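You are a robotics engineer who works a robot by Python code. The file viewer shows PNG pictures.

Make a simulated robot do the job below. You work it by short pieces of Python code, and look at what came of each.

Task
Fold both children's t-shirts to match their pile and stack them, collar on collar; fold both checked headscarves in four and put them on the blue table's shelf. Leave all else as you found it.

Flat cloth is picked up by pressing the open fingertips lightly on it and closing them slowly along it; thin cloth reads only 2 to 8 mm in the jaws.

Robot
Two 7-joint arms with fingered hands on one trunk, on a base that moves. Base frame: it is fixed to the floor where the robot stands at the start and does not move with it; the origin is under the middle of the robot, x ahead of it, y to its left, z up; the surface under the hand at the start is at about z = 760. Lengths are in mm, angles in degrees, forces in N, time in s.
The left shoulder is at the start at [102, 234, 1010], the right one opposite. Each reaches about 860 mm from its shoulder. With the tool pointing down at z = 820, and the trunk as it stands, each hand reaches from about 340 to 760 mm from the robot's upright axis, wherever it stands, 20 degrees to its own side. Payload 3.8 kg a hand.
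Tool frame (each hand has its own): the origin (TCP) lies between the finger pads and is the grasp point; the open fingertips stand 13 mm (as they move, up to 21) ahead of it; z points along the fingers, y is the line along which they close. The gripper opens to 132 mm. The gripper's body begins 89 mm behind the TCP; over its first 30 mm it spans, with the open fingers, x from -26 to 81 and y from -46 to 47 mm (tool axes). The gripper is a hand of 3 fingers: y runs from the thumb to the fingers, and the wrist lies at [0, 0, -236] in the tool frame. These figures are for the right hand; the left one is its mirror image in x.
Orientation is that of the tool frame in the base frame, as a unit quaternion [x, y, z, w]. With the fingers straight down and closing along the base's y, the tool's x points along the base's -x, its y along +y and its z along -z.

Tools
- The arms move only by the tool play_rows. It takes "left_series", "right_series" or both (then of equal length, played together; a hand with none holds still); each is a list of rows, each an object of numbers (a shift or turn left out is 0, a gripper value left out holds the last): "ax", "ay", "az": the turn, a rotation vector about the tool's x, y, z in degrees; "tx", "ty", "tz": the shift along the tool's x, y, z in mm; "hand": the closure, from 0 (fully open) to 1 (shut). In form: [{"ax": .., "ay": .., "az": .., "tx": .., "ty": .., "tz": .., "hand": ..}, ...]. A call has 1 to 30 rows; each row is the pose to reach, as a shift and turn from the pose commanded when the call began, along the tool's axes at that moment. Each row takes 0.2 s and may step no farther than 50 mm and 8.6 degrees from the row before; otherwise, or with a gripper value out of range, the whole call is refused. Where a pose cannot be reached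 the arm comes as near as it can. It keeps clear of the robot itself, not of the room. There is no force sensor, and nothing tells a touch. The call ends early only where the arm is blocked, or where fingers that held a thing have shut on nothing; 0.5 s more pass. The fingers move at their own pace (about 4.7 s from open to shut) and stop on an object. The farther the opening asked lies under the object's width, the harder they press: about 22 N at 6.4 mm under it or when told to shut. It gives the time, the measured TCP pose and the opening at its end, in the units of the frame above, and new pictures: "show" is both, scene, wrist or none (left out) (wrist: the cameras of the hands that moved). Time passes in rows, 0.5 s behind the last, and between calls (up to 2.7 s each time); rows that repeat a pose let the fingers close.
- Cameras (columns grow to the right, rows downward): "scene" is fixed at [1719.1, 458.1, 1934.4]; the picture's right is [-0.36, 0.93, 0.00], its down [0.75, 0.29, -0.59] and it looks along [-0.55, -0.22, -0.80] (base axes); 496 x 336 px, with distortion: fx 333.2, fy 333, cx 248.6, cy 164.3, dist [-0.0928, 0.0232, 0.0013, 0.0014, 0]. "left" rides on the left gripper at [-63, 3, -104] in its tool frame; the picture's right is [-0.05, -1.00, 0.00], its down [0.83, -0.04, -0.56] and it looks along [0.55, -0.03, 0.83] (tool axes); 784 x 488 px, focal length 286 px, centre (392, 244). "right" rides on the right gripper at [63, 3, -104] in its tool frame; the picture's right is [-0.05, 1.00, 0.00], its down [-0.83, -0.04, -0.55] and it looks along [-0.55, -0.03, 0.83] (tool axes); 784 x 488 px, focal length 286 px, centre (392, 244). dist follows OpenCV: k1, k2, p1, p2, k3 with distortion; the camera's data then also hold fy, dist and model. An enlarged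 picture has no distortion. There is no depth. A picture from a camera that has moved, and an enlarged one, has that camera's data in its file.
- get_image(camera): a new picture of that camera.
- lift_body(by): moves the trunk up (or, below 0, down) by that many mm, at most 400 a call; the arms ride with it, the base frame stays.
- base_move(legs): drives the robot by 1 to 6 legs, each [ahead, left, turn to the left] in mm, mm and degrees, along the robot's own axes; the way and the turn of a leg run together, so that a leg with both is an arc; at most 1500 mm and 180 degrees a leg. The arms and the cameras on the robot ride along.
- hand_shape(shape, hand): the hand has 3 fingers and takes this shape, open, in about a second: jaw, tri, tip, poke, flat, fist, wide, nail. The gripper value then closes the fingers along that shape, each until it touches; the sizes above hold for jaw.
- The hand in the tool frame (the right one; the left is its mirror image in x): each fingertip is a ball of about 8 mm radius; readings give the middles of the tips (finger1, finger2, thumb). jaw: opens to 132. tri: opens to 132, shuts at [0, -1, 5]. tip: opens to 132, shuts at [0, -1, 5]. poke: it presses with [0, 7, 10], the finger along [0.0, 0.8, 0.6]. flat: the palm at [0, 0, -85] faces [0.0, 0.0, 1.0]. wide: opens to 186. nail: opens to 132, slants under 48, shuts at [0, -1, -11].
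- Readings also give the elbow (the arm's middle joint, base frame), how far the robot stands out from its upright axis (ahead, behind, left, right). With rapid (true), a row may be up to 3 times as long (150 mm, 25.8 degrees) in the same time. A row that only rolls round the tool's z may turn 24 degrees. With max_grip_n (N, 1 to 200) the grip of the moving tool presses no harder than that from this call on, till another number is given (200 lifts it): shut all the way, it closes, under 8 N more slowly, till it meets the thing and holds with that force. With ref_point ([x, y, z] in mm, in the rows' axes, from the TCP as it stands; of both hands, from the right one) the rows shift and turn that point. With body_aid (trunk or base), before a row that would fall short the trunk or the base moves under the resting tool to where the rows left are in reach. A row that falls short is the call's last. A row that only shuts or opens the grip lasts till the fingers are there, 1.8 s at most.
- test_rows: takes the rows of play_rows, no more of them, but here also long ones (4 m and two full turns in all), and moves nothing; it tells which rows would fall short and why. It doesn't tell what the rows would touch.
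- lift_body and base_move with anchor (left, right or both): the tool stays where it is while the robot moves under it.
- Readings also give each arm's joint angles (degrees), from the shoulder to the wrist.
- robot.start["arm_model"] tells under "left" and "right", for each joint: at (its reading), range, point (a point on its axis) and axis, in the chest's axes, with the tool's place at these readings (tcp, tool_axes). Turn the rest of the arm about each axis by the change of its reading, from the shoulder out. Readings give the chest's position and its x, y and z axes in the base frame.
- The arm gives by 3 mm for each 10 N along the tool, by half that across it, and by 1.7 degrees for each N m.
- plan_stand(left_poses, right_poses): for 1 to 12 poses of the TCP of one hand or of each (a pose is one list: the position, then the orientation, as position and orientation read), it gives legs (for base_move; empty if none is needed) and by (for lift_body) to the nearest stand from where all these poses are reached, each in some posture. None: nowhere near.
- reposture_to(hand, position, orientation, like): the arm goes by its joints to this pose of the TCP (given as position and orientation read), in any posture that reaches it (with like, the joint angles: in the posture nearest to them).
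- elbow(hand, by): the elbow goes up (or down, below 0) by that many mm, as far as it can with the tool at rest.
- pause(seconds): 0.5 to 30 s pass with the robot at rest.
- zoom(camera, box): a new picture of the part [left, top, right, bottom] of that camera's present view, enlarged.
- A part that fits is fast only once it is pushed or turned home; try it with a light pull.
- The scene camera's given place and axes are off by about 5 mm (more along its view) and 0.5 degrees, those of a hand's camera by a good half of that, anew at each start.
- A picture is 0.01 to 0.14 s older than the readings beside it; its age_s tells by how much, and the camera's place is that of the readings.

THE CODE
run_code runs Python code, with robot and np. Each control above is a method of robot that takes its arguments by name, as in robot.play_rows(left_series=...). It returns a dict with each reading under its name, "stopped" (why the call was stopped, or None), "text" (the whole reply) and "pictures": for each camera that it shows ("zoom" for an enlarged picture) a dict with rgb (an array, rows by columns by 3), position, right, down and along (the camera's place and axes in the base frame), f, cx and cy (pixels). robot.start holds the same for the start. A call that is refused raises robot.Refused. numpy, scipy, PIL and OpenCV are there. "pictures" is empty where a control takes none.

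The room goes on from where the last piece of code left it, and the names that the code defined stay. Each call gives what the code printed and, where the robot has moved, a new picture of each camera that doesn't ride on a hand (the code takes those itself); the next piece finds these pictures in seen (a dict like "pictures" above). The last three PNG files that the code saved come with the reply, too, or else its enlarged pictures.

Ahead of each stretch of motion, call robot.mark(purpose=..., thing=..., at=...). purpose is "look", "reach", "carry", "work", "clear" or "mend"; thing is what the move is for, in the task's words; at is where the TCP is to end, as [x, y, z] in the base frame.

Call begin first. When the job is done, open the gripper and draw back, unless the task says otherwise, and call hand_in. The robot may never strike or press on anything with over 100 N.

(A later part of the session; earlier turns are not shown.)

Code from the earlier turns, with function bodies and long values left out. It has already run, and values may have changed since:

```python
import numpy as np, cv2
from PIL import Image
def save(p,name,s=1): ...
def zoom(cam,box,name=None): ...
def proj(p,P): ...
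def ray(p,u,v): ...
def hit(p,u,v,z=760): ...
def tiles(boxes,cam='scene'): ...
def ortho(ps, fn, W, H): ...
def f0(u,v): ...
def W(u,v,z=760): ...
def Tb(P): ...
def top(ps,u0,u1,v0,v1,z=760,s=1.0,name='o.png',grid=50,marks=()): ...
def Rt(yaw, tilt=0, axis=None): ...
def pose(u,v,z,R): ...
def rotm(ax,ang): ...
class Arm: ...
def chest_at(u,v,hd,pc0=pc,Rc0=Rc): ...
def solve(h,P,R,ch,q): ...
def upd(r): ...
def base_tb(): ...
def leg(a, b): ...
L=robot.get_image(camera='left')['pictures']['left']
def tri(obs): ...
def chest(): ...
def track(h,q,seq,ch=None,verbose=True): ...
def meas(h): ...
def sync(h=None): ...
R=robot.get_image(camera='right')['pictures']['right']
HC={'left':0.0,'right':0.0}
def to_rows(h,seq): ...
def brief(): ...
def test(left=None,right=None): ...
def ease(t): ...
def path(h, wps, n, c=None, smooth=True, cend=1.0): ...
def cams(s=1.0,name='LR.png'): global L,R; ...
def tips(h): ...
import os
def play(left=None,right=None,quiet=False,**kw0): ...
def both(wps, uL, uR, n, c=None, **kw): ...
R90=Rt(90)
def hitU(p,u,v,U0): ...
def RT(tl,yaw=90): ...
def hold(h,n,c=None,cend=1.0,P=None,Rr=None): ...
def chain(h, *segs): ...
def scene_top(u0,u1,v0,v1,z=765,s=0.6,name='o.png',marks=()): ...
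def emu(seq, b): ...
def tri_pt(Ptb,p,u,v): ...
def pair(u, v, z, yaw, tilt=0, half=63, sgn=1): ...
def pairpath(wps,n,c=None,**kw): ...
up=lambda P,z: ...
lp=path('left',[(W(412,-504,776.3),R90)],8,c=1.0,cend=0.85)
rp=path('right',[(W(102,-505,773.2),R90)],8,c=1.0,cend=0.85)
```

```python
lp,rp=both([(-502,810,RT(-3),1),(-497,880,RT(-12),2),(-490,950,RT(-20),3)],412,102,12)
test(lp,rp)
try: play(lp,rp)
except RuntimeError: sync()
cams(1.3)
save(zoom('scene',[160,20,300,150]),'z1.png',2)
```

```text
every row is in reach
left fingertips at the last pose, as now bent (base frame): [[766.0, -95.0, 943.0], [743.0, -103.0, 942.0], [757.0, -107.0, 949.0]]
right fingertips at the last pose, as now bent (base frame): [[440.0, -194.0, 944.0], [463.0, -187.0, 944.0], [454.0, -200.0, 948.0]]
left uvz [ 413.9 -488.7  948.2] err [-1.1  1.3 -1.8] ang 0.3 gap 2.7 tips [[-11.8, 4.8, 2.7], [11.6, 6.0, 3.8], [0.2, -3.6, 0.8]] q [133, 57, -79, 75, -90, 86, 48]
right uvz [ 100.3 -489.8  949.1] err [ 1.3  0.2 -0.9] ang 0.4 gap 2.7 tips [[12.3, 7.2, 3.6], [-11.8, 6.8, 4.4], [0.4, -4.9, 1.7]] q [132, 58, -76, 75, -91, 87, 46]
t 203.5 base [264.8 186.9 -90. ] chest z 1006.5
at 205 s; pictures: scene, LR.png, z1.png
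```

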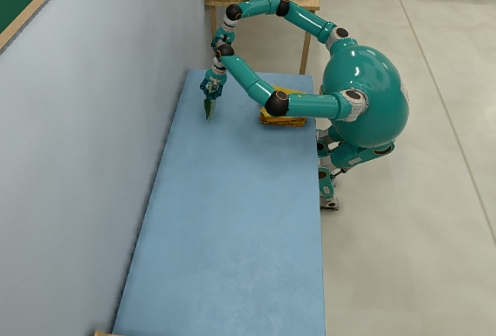

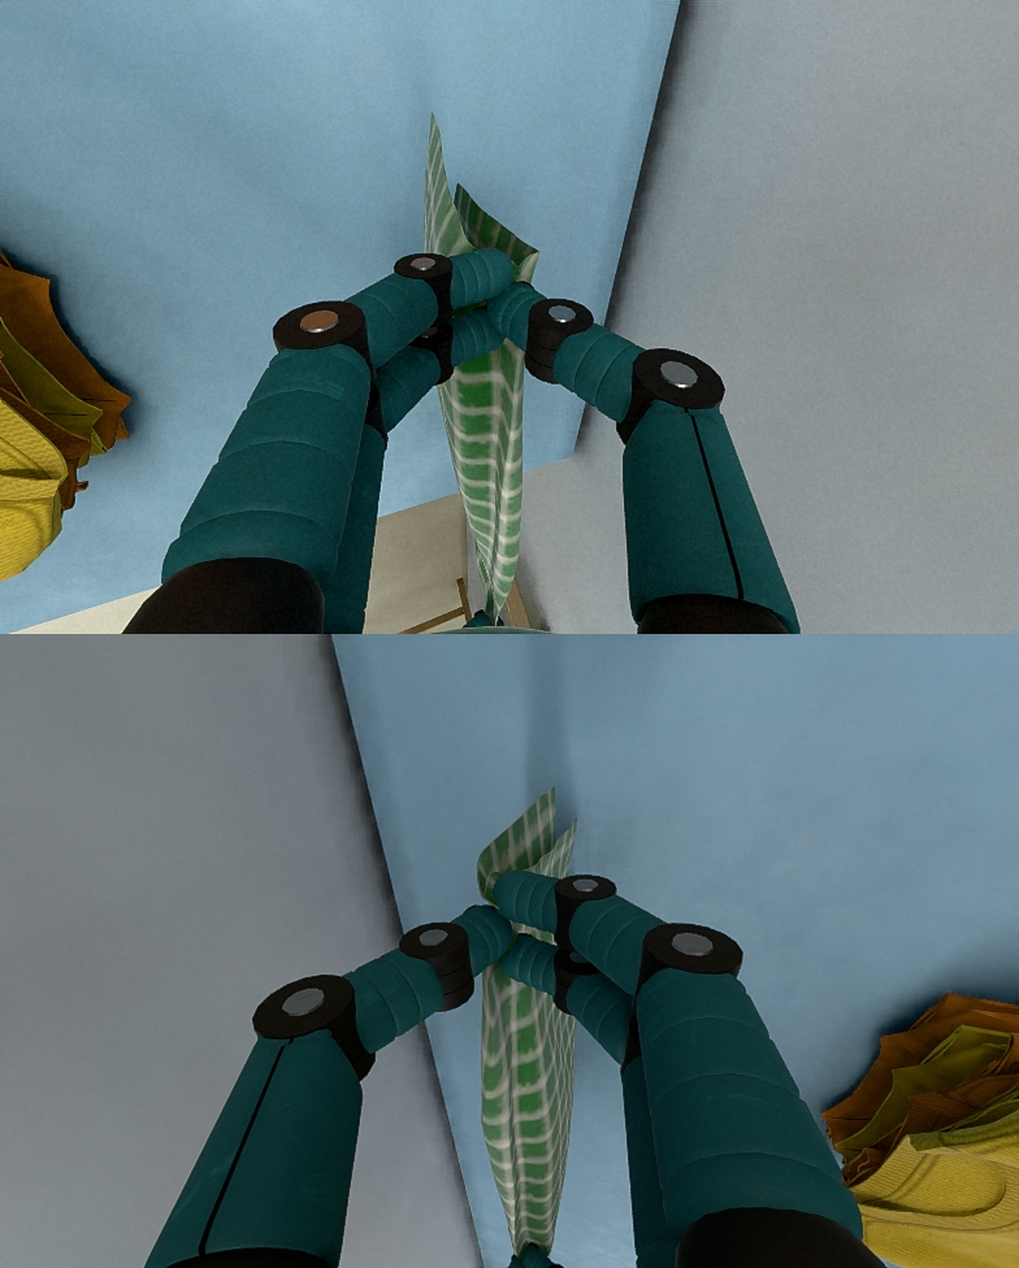

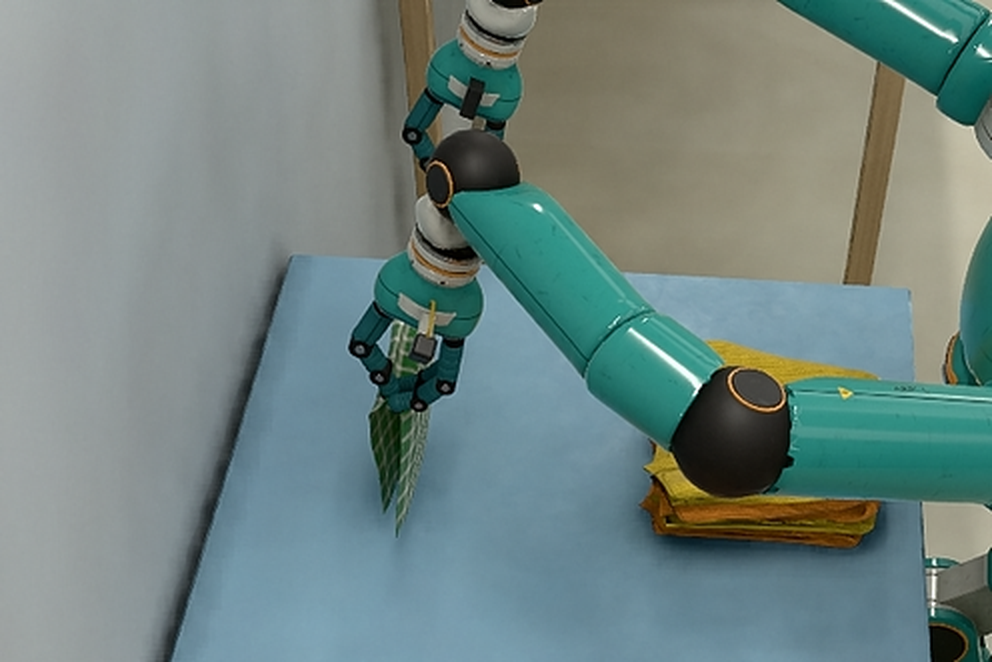

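```python
robot.mark(purpose='carry',thing="green checked headscarf to the free middle of the table",at=W(1100,-392,950).tolist())
b=base_tb();r=upd(robot.base_move(legs=[leg(b,(950,285,-90))]));print(r['stopped'],{k:v for k,v in r.items() if k not in robot.start});sync();brief()
cams(1.3)
zs=zoom('scene',[150,150,330,290]);save(zs,'z1.png',2)
```

```text
None {}
left uvz [1101.  -390.7  948.8] err [0. 0. 0.] ang 0.0 gap 2.7 tips [[-11.8, 4.8, 2.7], [11.6, 6.0, 3.8], [0.2, -3.6, 0.8]] q [133, 57, -79, 75, -90, 86, 48]
right uvz [ 787.1 -391.5  950. ] err [0. 0. 0.] ang 0.0 gap 2.7 tips [[12.3, 7.2, 3.6], [-11.8, 6.8, 4.4], [0.4, -4.9, 1.7]] q [132, 58, -76, 75, -91, 87, 46]
t 211.3 base [952.1 288.9 -90.2] chest z 1006.4
at 212 s; pictures: scene, LR.png, z1.png
```

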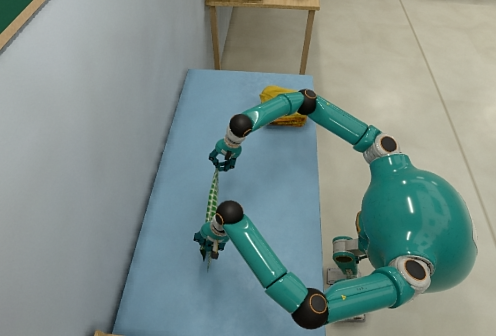

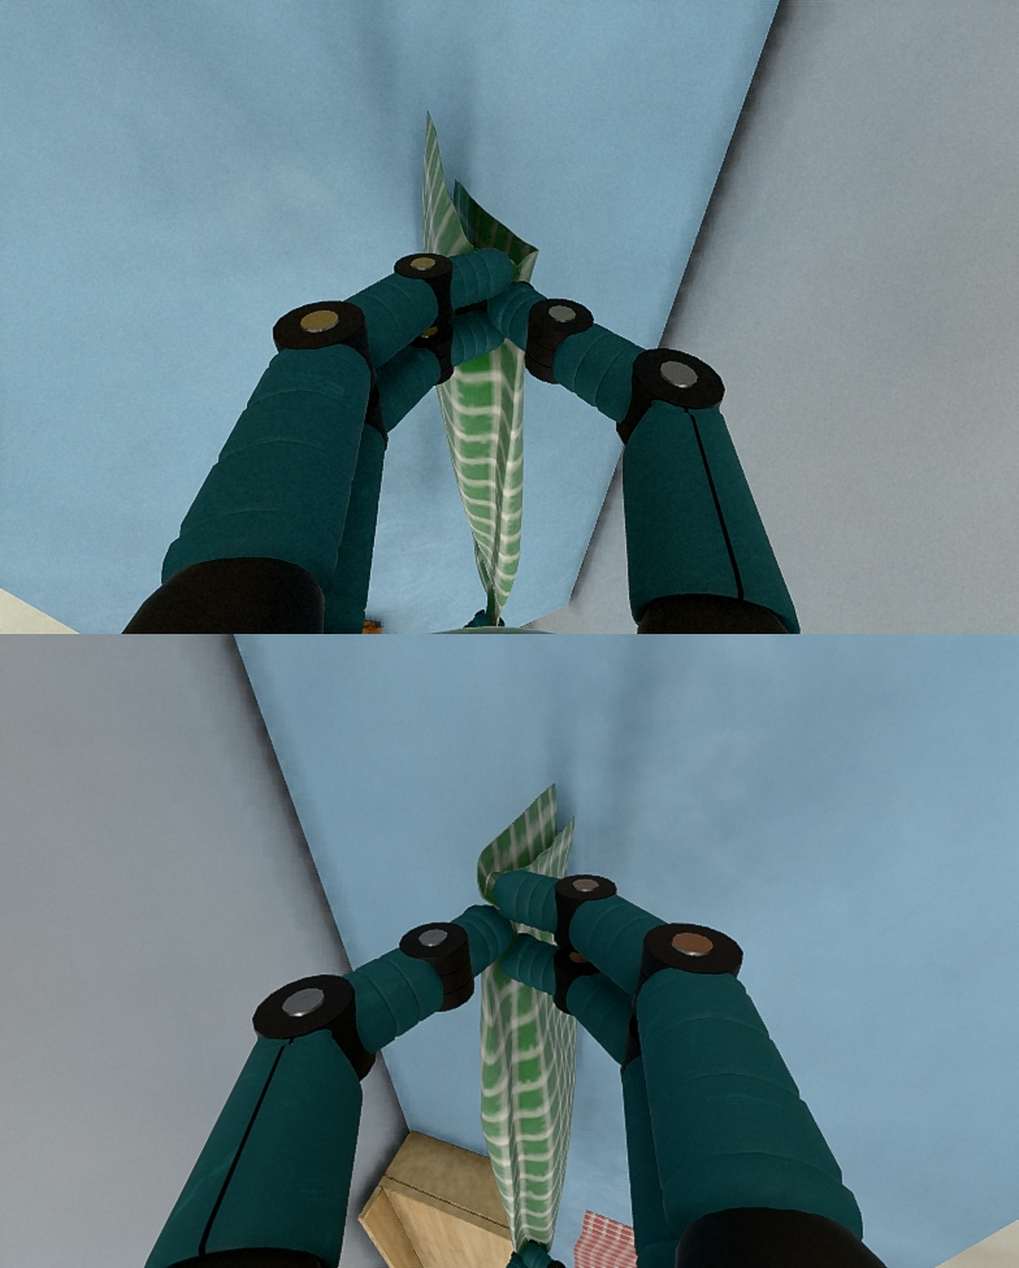

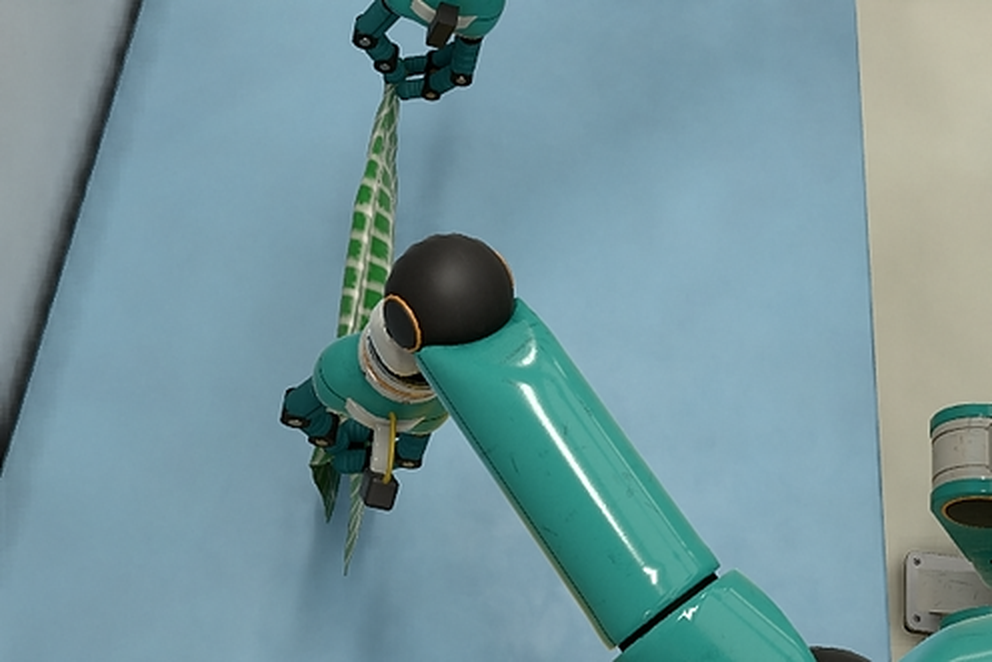

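```python
robot.mark(purpose='work',thing="fold the green checked headscarf in half",at=W(1100,-240,790).tolist())
lp,rp=both([(-412,935,RT(-20),-1),(-400,917,RT(-22),-1),(-360,890,RT(-27),-1),(-312,843,RT(-33),-1),(-270,806,RT(-38),-1),(-242,792,RT(-38),-1)],1101,787,19)
test(lp,rp)
try: play(lp,rp)
except RuntimeError: sync()
cams(1.3)
zs=zoom('scene',[170,170,330,290]);save(zs,'z1.png',2)
```

```text
every row is in reach
left fingertips at the last pose, as now bent (base frame): [[1351.0, 336.0, 787.0], [1328.0, 329.0, 785.0], [1341.0, 327.0, 794.0]]
right fingertips at the last pose, as now bent (base frame): [[1029.0, 240.0, 784.0], [1052.0, 247.0, 784.0], [1043.0, 236.0, 793.0]]
left uvz [1100.3 -242.1  791.9] err [ 0.3 -0.1 -0.1] ang 0.3 gap 2.3 tips [[-11.8, 4.8, 2.7], [11.6, 6.0, 3.8], [0.4, -2.8, 0.3]] q [116, 71, -86, 134, -131, 79, 97]
right uvz [ 788.9 -241.2  791.4] err [ 0.9  0.8 -0.6] ang 0.2 gap 2.3 tips [[12.3, 7.2, 3.6], [-11.8, 6.8, 4.4], [-0.5, -4.5, 2.3]] q [113, 74, -84, 134, -132, 78, 95]
t 216.4 base [952.2 289.  -90.2] chest z 1008.4
at 216 s; pictures: scene, LR.png, z1.png
```

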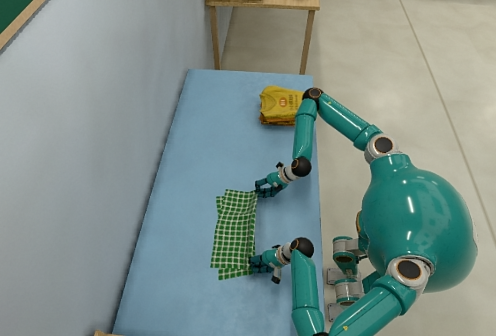

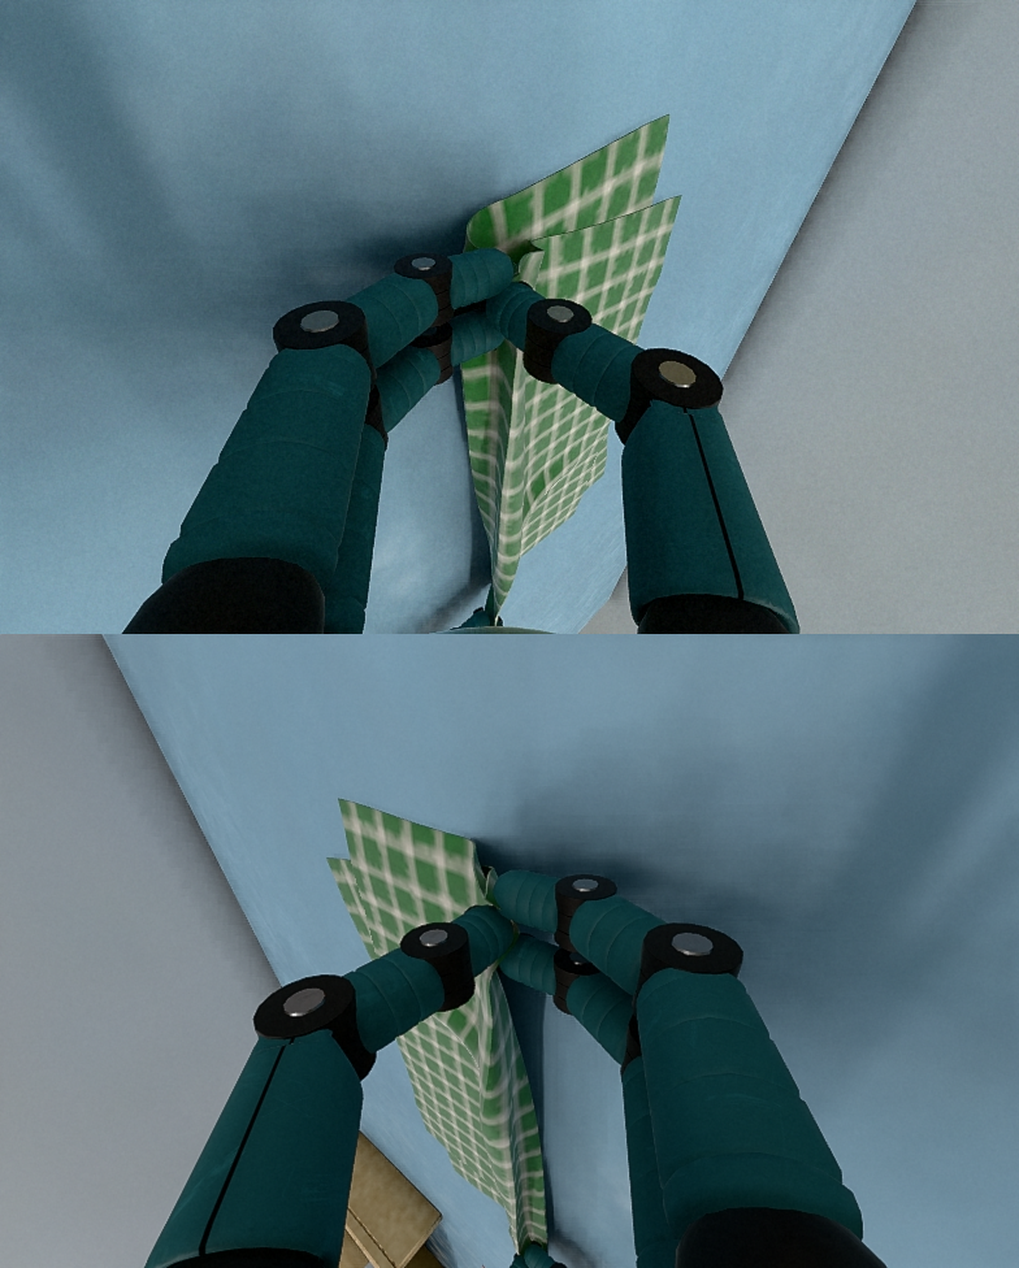

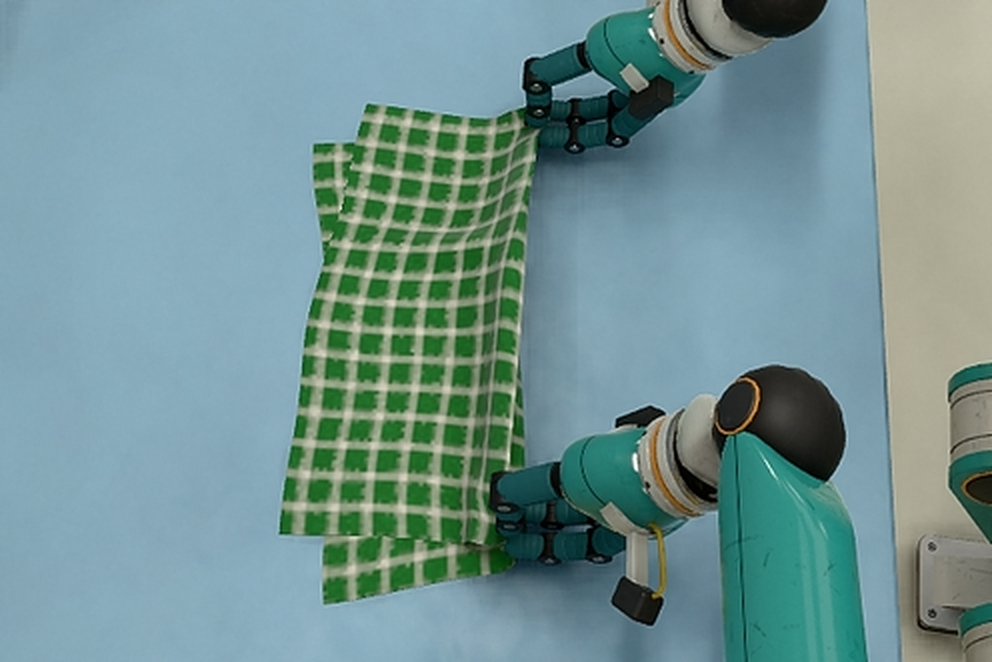

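```python
robot.mark(purpose='mend',thing="line up the green headscarf's corners",at=W(1085,-385,860).tolist())
lp=chain('left',([(W(1099,-236,795),RT(-36))],6,0.77),([(W(1100,-212,818),RT(-28)),(W(1105,-250,865),RT(-10)),(W(1105,-330,870),R90)],12,0.77))
rp=chain('right',([(W(789,-236,795),RT(-36))],6,0.77),([(W(788,-212,818),RT(-28)),(W(780,-250,865),RT(-10)),(W(775,-330,870),R90)],12,0.77))
try: play(lp,rp)
except RuntimeError: sync()
cams(1.3)
def two_top(u0,u1,v0,v1,z=762,s=0.5,marks=(),horiz=False):
    top([L],u0,u1,v0,v1,z=z,s=s,name='a.png',marks=marks);top([R],u0,u1,v0,v1,z=z,s=s,name='b.png',marks=marks)
    save((np.hstack if horiz else np.vstack)([np.array(Image.open('a.png')),np.array(Image.open('b.png'))]),'o.png');os.remove('a.png');os.remove('b.png')
two_top(720,1180,-450,-180)
scene_top(720,1180,-450,-180,z=762,s=0.5,name='o2.png');
```

```text
left uvz [1105.  -329.2  869.7] err [ 0.   0.8 -0.3] ang 0.2 gap 30.0 tips [[-12.6, 22.7, 5.6], [11.6, 22.4, 5.1], [-0.6, -24.6, 4.2]] q [128, 55, -81, 74, -78, 94, 47]
right uvz [ 775.6 -330.   870.2] err [0.6 0.  0.2] ang 0.3 gap 30.0 tips [[12.0, 23.1, 5.1], [-12.0, 23.0, 5.5], [-0.4, -23.4, 4.1]] q [126, 58, -78, 74, -80, 95, 45]
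t 220.5 base [952.2 289.  -90.2] chest z 1005.2
at 220 s; pictures: scene, LR.png, o.png, o2.png
```

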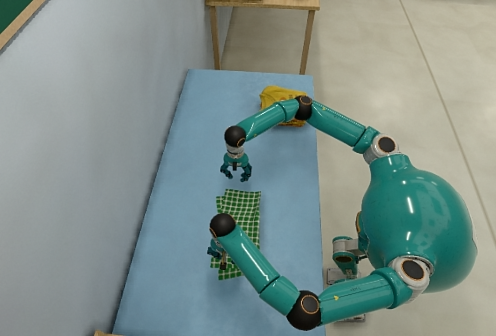

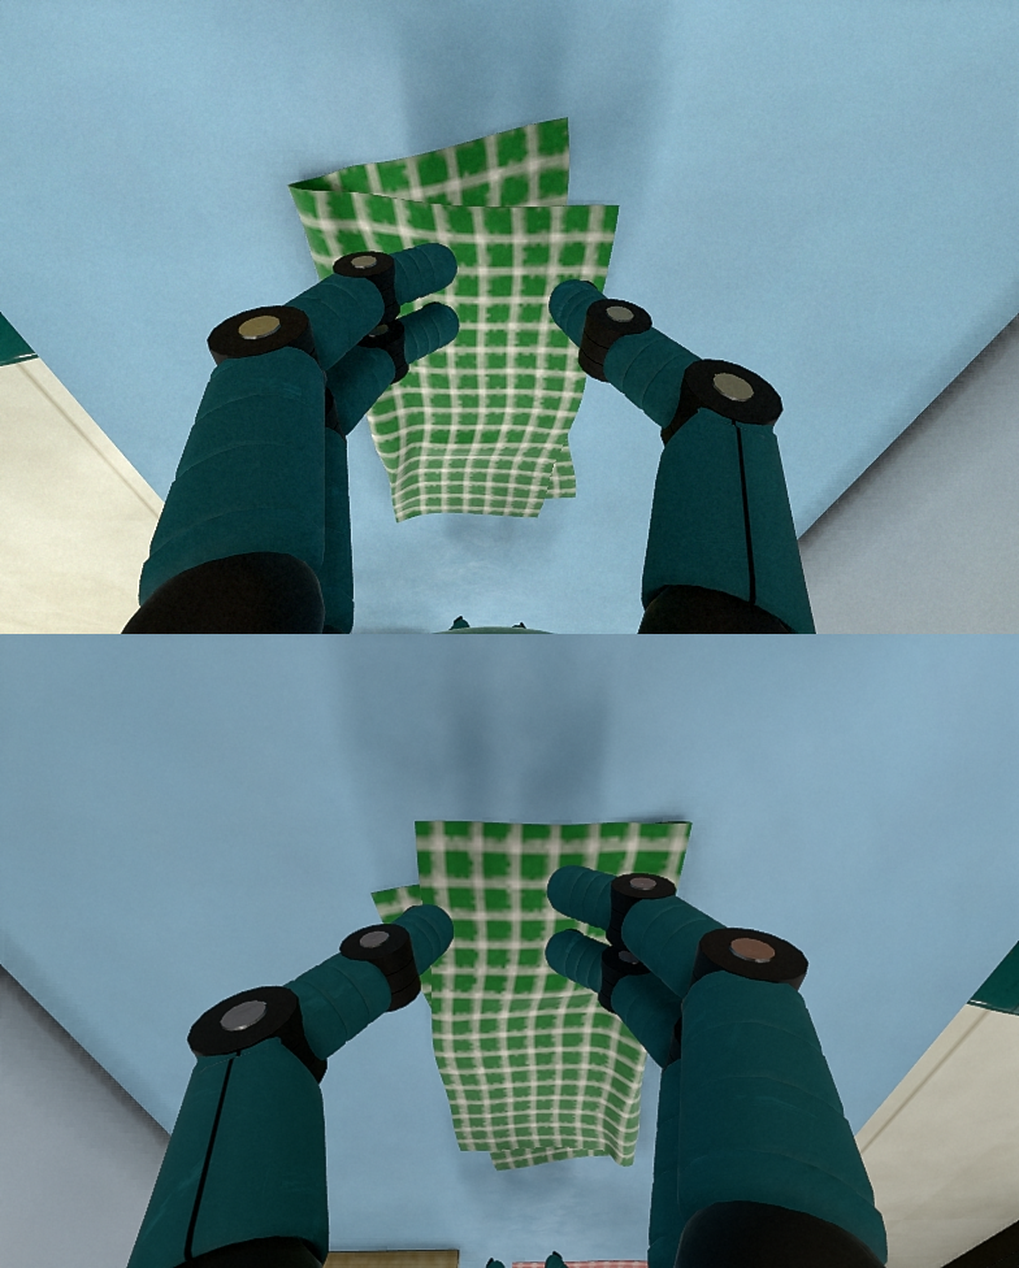

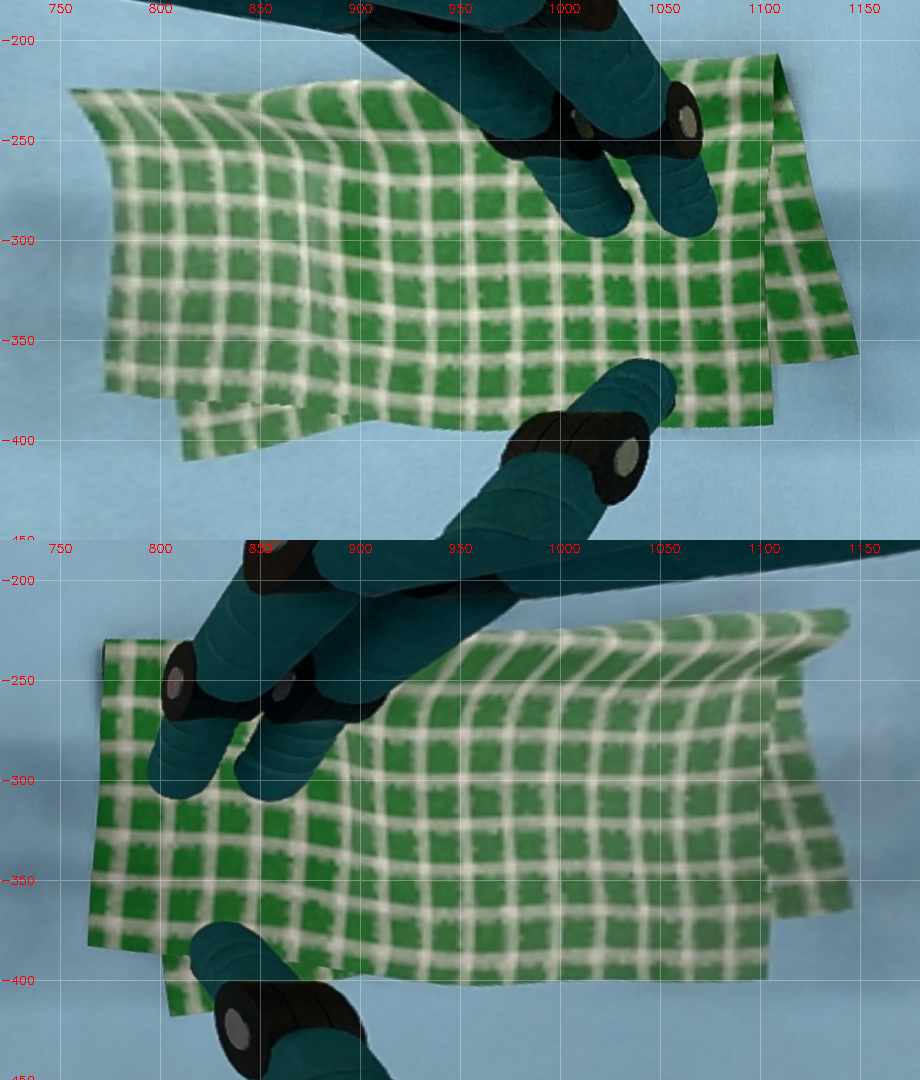

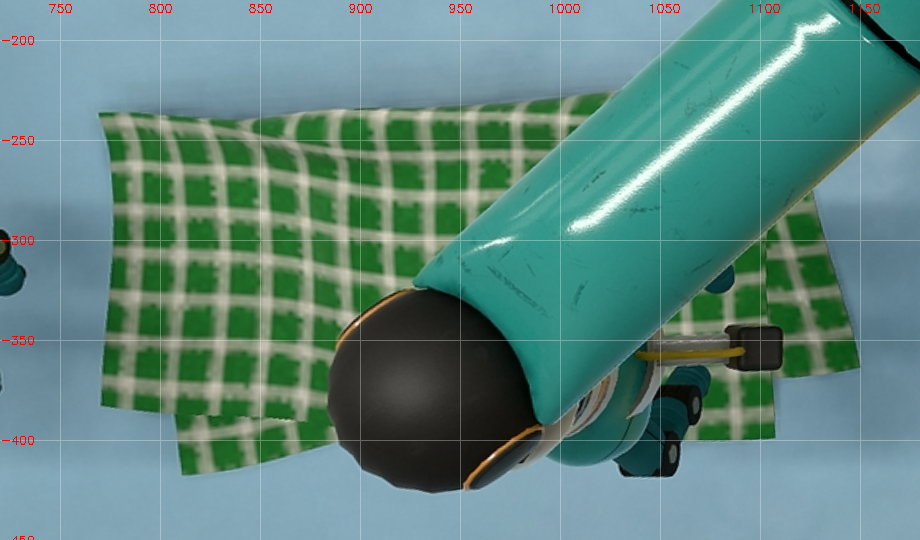

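```python
lp=chain('left',([(W(1085,-375,830),Rt(25)),(W(1076,-388,784),Rt(0))],14,0.77))
rp=chain('right',([(W(773,-350,830),R90),(W(773,-353,783),R90)],14,0.77))
test(lp,rp)
try: play(lp,rp)
except RuntimeError: sync()
cams(1.3)
top([L],1010,1170,-430,-310,z=761,s=0.3,name='a.png',marks=tips('left'),grid=20);top([R],720,880,-430,-310,z=761,s=0.3,name='b.png',marks=tips('right'),grid=20)
save(np.hstack([np.array(Image.open('b.png')),np.array(Image.open('a.png'))]),'o.png');os.remove('a.png');os.remove('b.png')
```

```text
every row is in reach
left fingertips at the last pose, as now bent (base frame): [[1385.0, 179.0, 779.0], [1378.0, 202.0, 779.0], [1336.0, 177.0, 780.0]]
right fingertips at the last pose, as now bent (base frame): [[1041.0, 149.0, 778.0], [1064.0, 155.0, 778.0], [1066.0, 107.0, 779.0]]
left uvz [1076.1 -387.9  783.4] err [ 0.1  0.1 -0.6] ang 0.1 gap 30.0 tips [[-12.6, 22.7, 5.6], [11.6, 22.4, 5.1], [-0.6, -24.6, 4.2]] q [120, 40, -80, 50, -85, 89, -54]
right uvz [ 773.7 -352.7  782.4] err [ 0.7  0.3 -0.6] ang 0.3 gap 30.0 tips [[12.0, 23.1, 5.1], [-12.0, 23.0, 5.5], [-0.4, -23.4, 4.1]] q [118, 53, -81, 69, -84, 86, 42]
t 223.6 base [952.2 289.  -90.2] chest z 1007.2
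at 224 s; pictures: scene, LR.png, o.png
```

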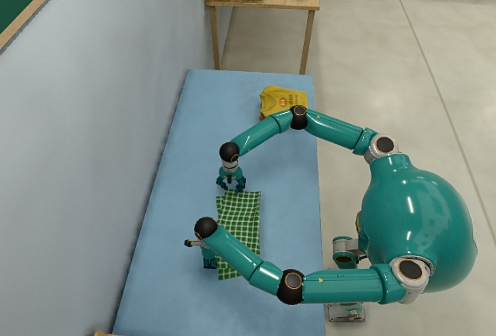

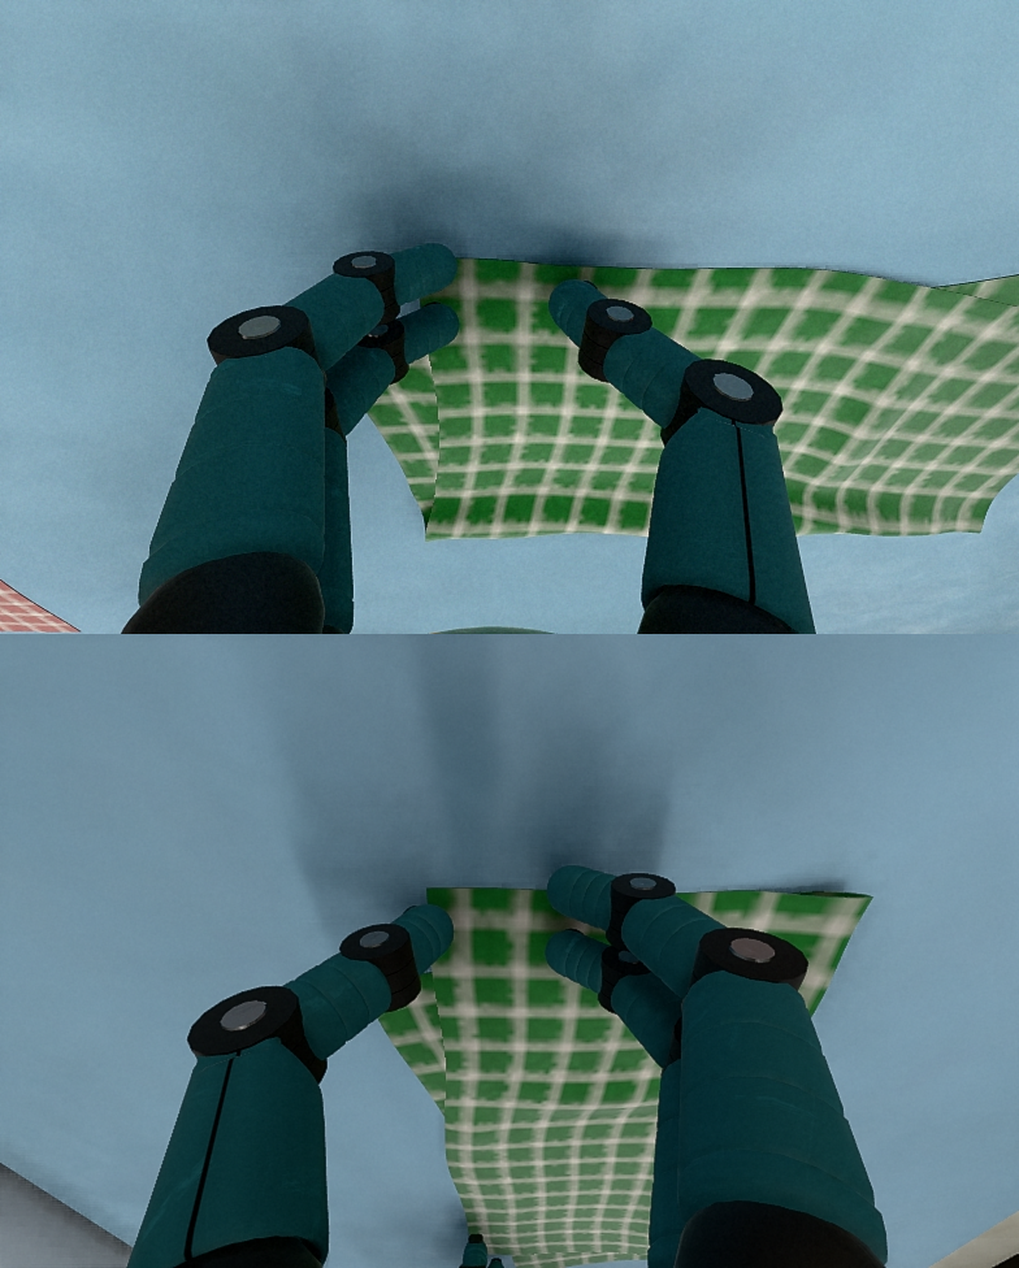

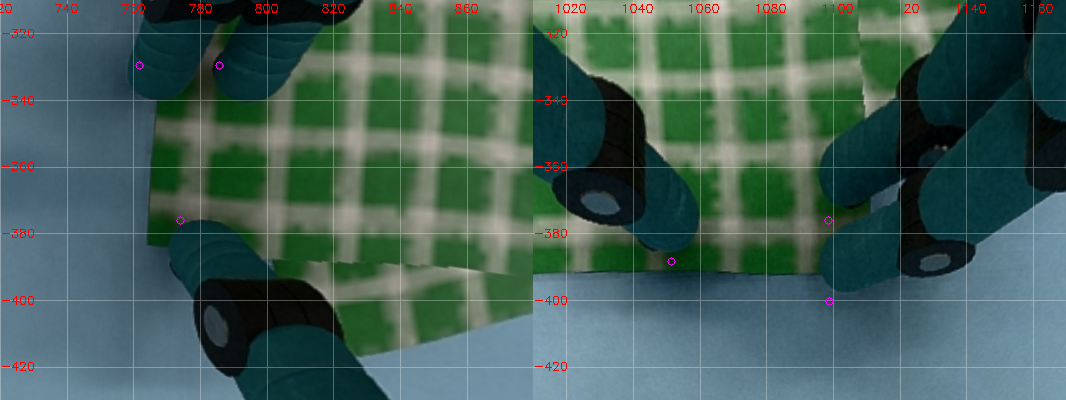

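```python
lp=chain('left',([(W(1074,-386,780),Rt(0)),(W(1074,-386,774.5),Rt(0))],4,None))
rp=chain('right',([(W(775.5,-345,779),R90),(W(775.5,-345,773.2),R90)],4,None))
play(lp,rp)
```

```text
left uvz [1075.1 -386.1  776.5] err [ 1.1 -0.1  2. ] ang 0.1 gap 30.4 tips [[-12.6, 22.7, 5.6], [11.6, 22.4, 5.1], [-0.5, -24.6, 3.7]] q [120, 40, -80, 51, -86, 88, -53]
right uvz [ 775.7 -344.8  775.1] err [0.2 0.2 1.9] ang 0.3 gap 30.0 tips [[12.0, 23.1, 5.1], [-12.1, 21.7, 5.3], [-0.4, -23.4, 4.1]] q [118, 54, -81, 72, -84, 86, 44]
t 224.8 base [952.2 289.  -90.2] chest z 1007.4
at 225 s; pictures: scene
```

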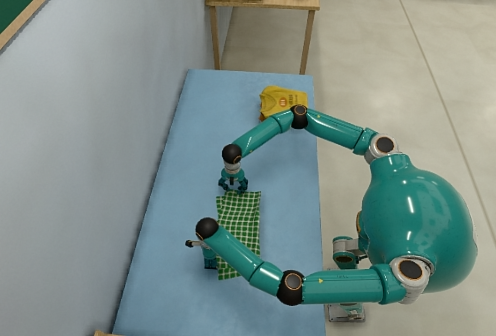

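```python
lp=path('left',[(W(1074,-386,774.3),Rt(0))],9,c=1.0,cend=0.85)
rp=path('right',[(W(775.5,-345,773),R90)],9,c=1.0,cend=0.85)
try: play(lp,rp)
except RuntimeError: sync()
cams(1.3)
save(zoom('scene',[190,170,290,290]),'z1.png',2)
```

```text
left uvz [1074.9 -385.7  775.5] err [0.9 0.3 1.2] ang 0.2 gap 5.7 tips [[-12.0, 8.0, 4.2], [12.3, 7.5, 4.0], [-1.0, -7.5, 2.5]] q [120, 40, -80, 51, -86, 88, -53]
right uvz [ 775.9 -345.   775.1] err [ 0.4 -0.   2.1] ang 0.3 gap 0.0 tips [[12.4, 3.7, 4.6], [-11.7, 1.5, 4.4], [-0.1, -2.7, 3.7]] q [118, 54, -81, 72, -84, 85, 44]
t 227.7 base [952.2 289.  -90.2] chest z 1007.4
at 228 s; pictures: scene, LR.png, z1.png
```

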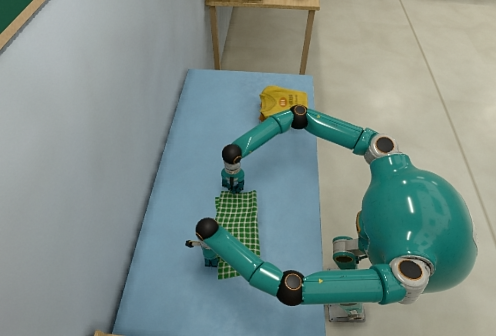

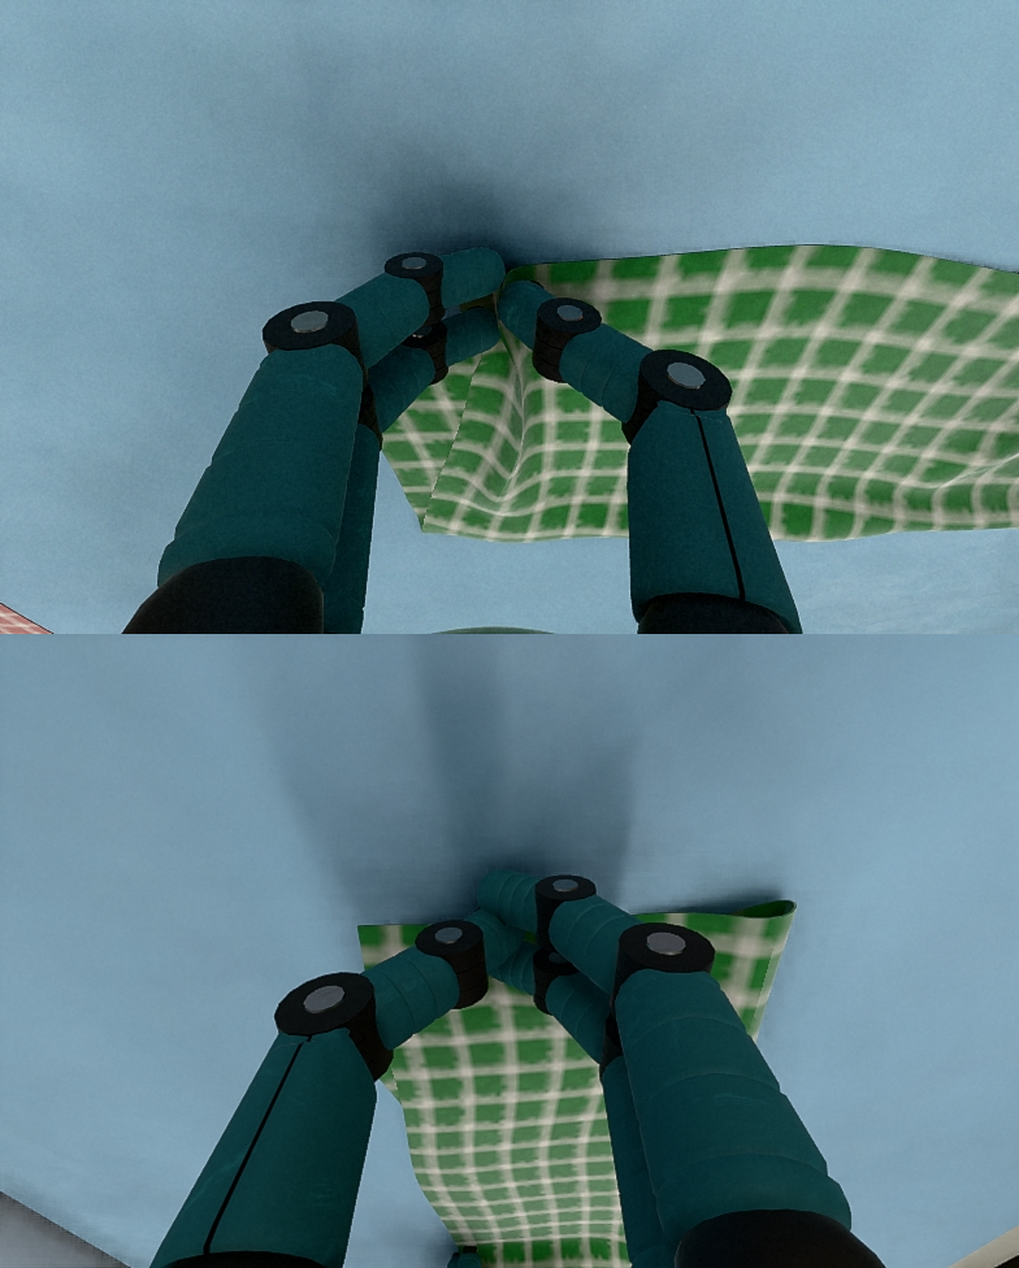

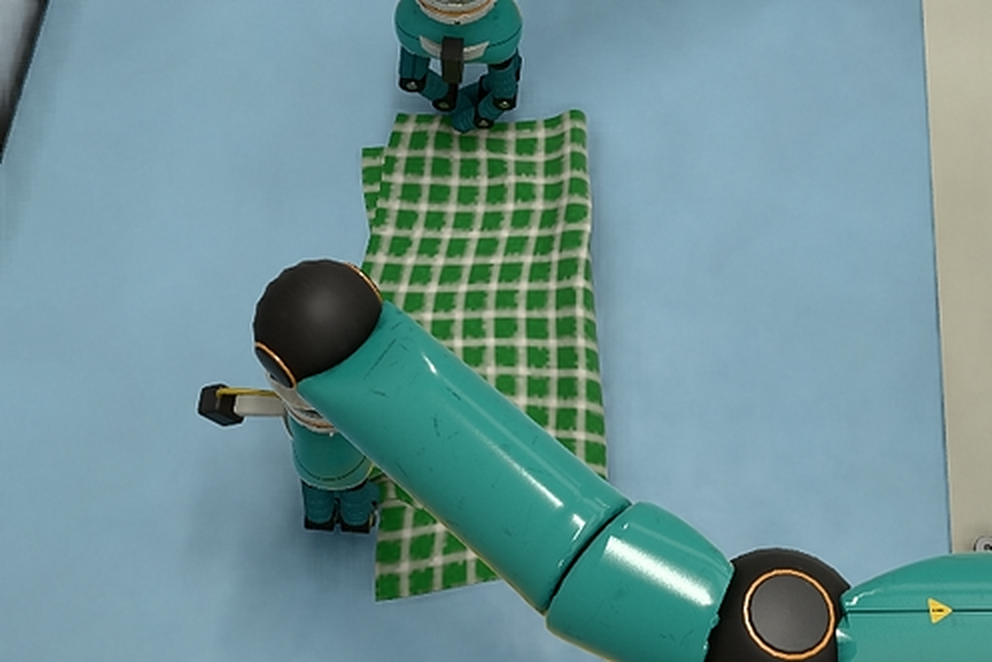

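```python
rp=chain('right',([(W(770,-350,800),R90),(W(770,-380,870),R90)],6,0.77))
play(None,rp,quiet=True)
lp=chain('left',([(W(1080,-365,810),Rt(3)),(W(1098,-318,845),Rt(8)),(W(1108,-325,815),Rt(10)),(W(1101,-354,784),Rt(10))],15,None))
try: play(lp,None)
except RuntimeError: sync()
cams(1.3)
scene_top(720,1200,-450,-170,z=762,s=0.5,name='o2.png');
two_top(720,1200,-450,-170)
```

```text
left uvz [1101.3 -353.4  784.2] err [0.3 0.6 0.2] ang 0.3 gap 5.7 tips [[-12.0, 8.0, 4.2], [12.3, 7.5, 4.0], [-1.0, -7.5, 2.5]] q [119, 50, -80, 67, -84, 87, -36]
right uvz [ 770.5 -379.8  870.1] err [0.5 0.2 0.1] ang 0.3 gap 29.6 tips [[11.5, 23.4, 5.5], [-12.5, 23.5, 5.6], [0.2, -24.1, 4.4]] q [126, 49, -79, 55, -82, 96, 34]
t 233.1 base [952.2 289.  -90.2] chest z 1006.6
at 233 s; pictures: scene, LR.png, o2.png, o.png
```

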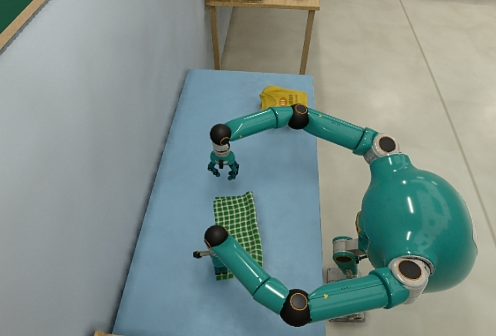

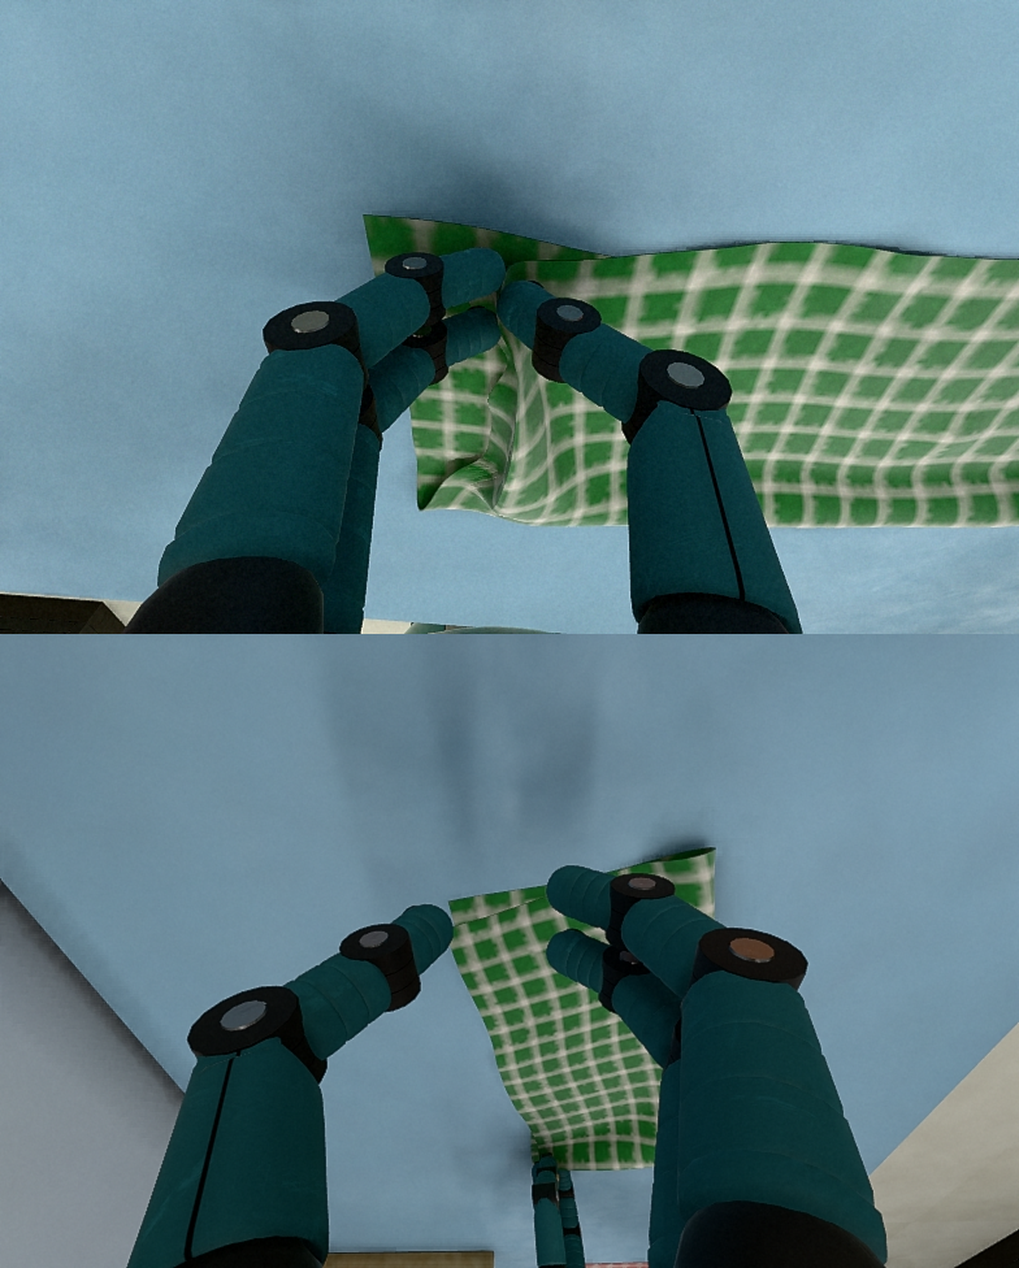

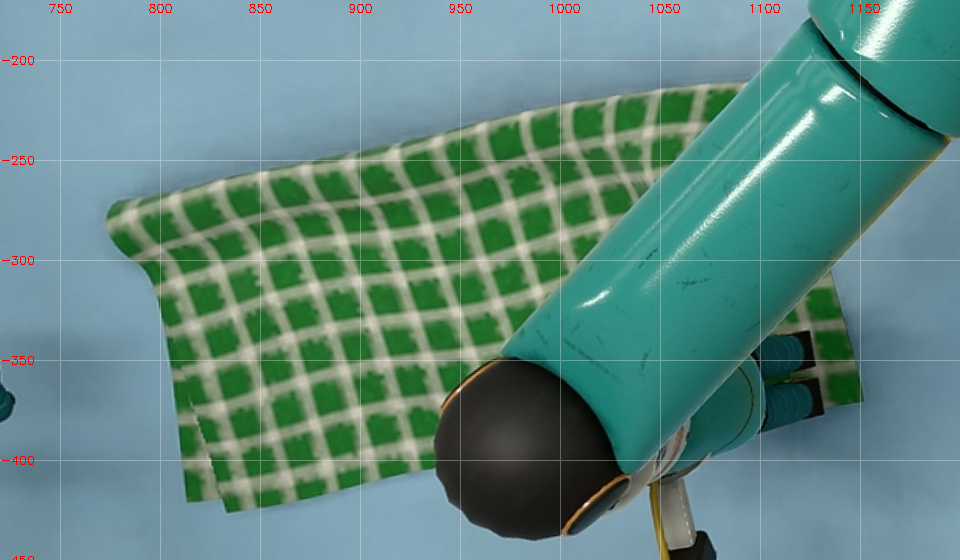

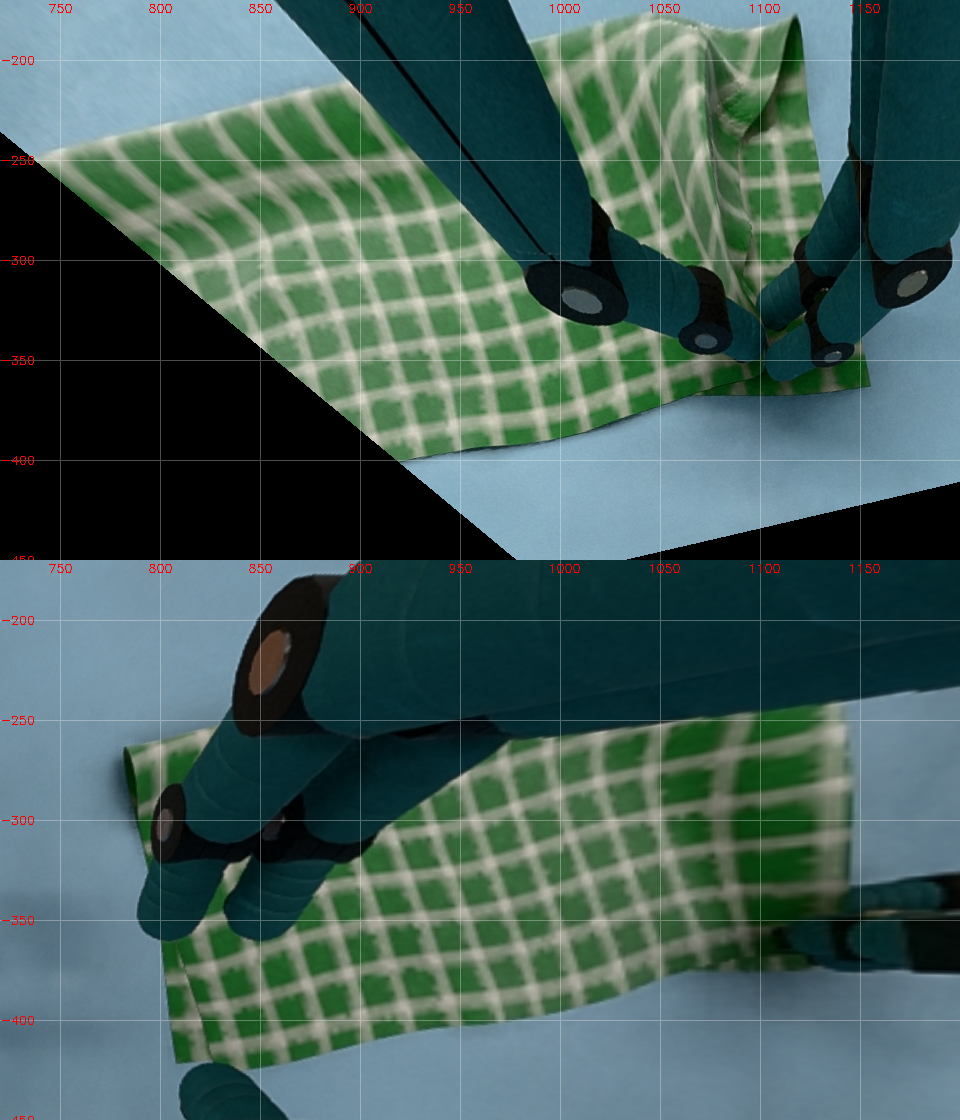

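```python
lp=chain('left',([(W(1087,-360,782),Rt(10))],4,None),([(W(1087,-360,784),Rt(10))],6,0.75),([(W(1087,-360,815),Rt(10)),(W(1075,-365,880),Rt(10))],7,0.66))
try: play(lp,None)
except RuntimeError: sync()
cams(1.3)
scene_top(720,1200,-450,-170,z=762,s=0.5,name='o2.png');
two_top(720,1200,-450,-170)
```

```text
left uvz [1074.6 -364.6  880.2] err [-0.4  0.4  0.2] ang 0.2 gap 44.5 tips [[-11.6, 30.8, 5.3], [11.7, 30.0, 5.4], [0.0, -30.8, 4.7]] q [128, 45, -78, 57, -82, 97, -39]
right uvz [ 770.5 -379.8  870. ] err [0.5 0.2 0. ] ang 0.3 gap 29.6 tips [[11.5, 23.4, 5.5], [-12.5, 23.5, 5.6], [0.2, -24.1, 4.4]] q [126, 49, -79, 55, -82, 96, 34]
t 237.7 base [952.2 289.  -90.2] chest z 1006.6
at 238 s; pictures: scene, LR.png, o2.png, o.png
```

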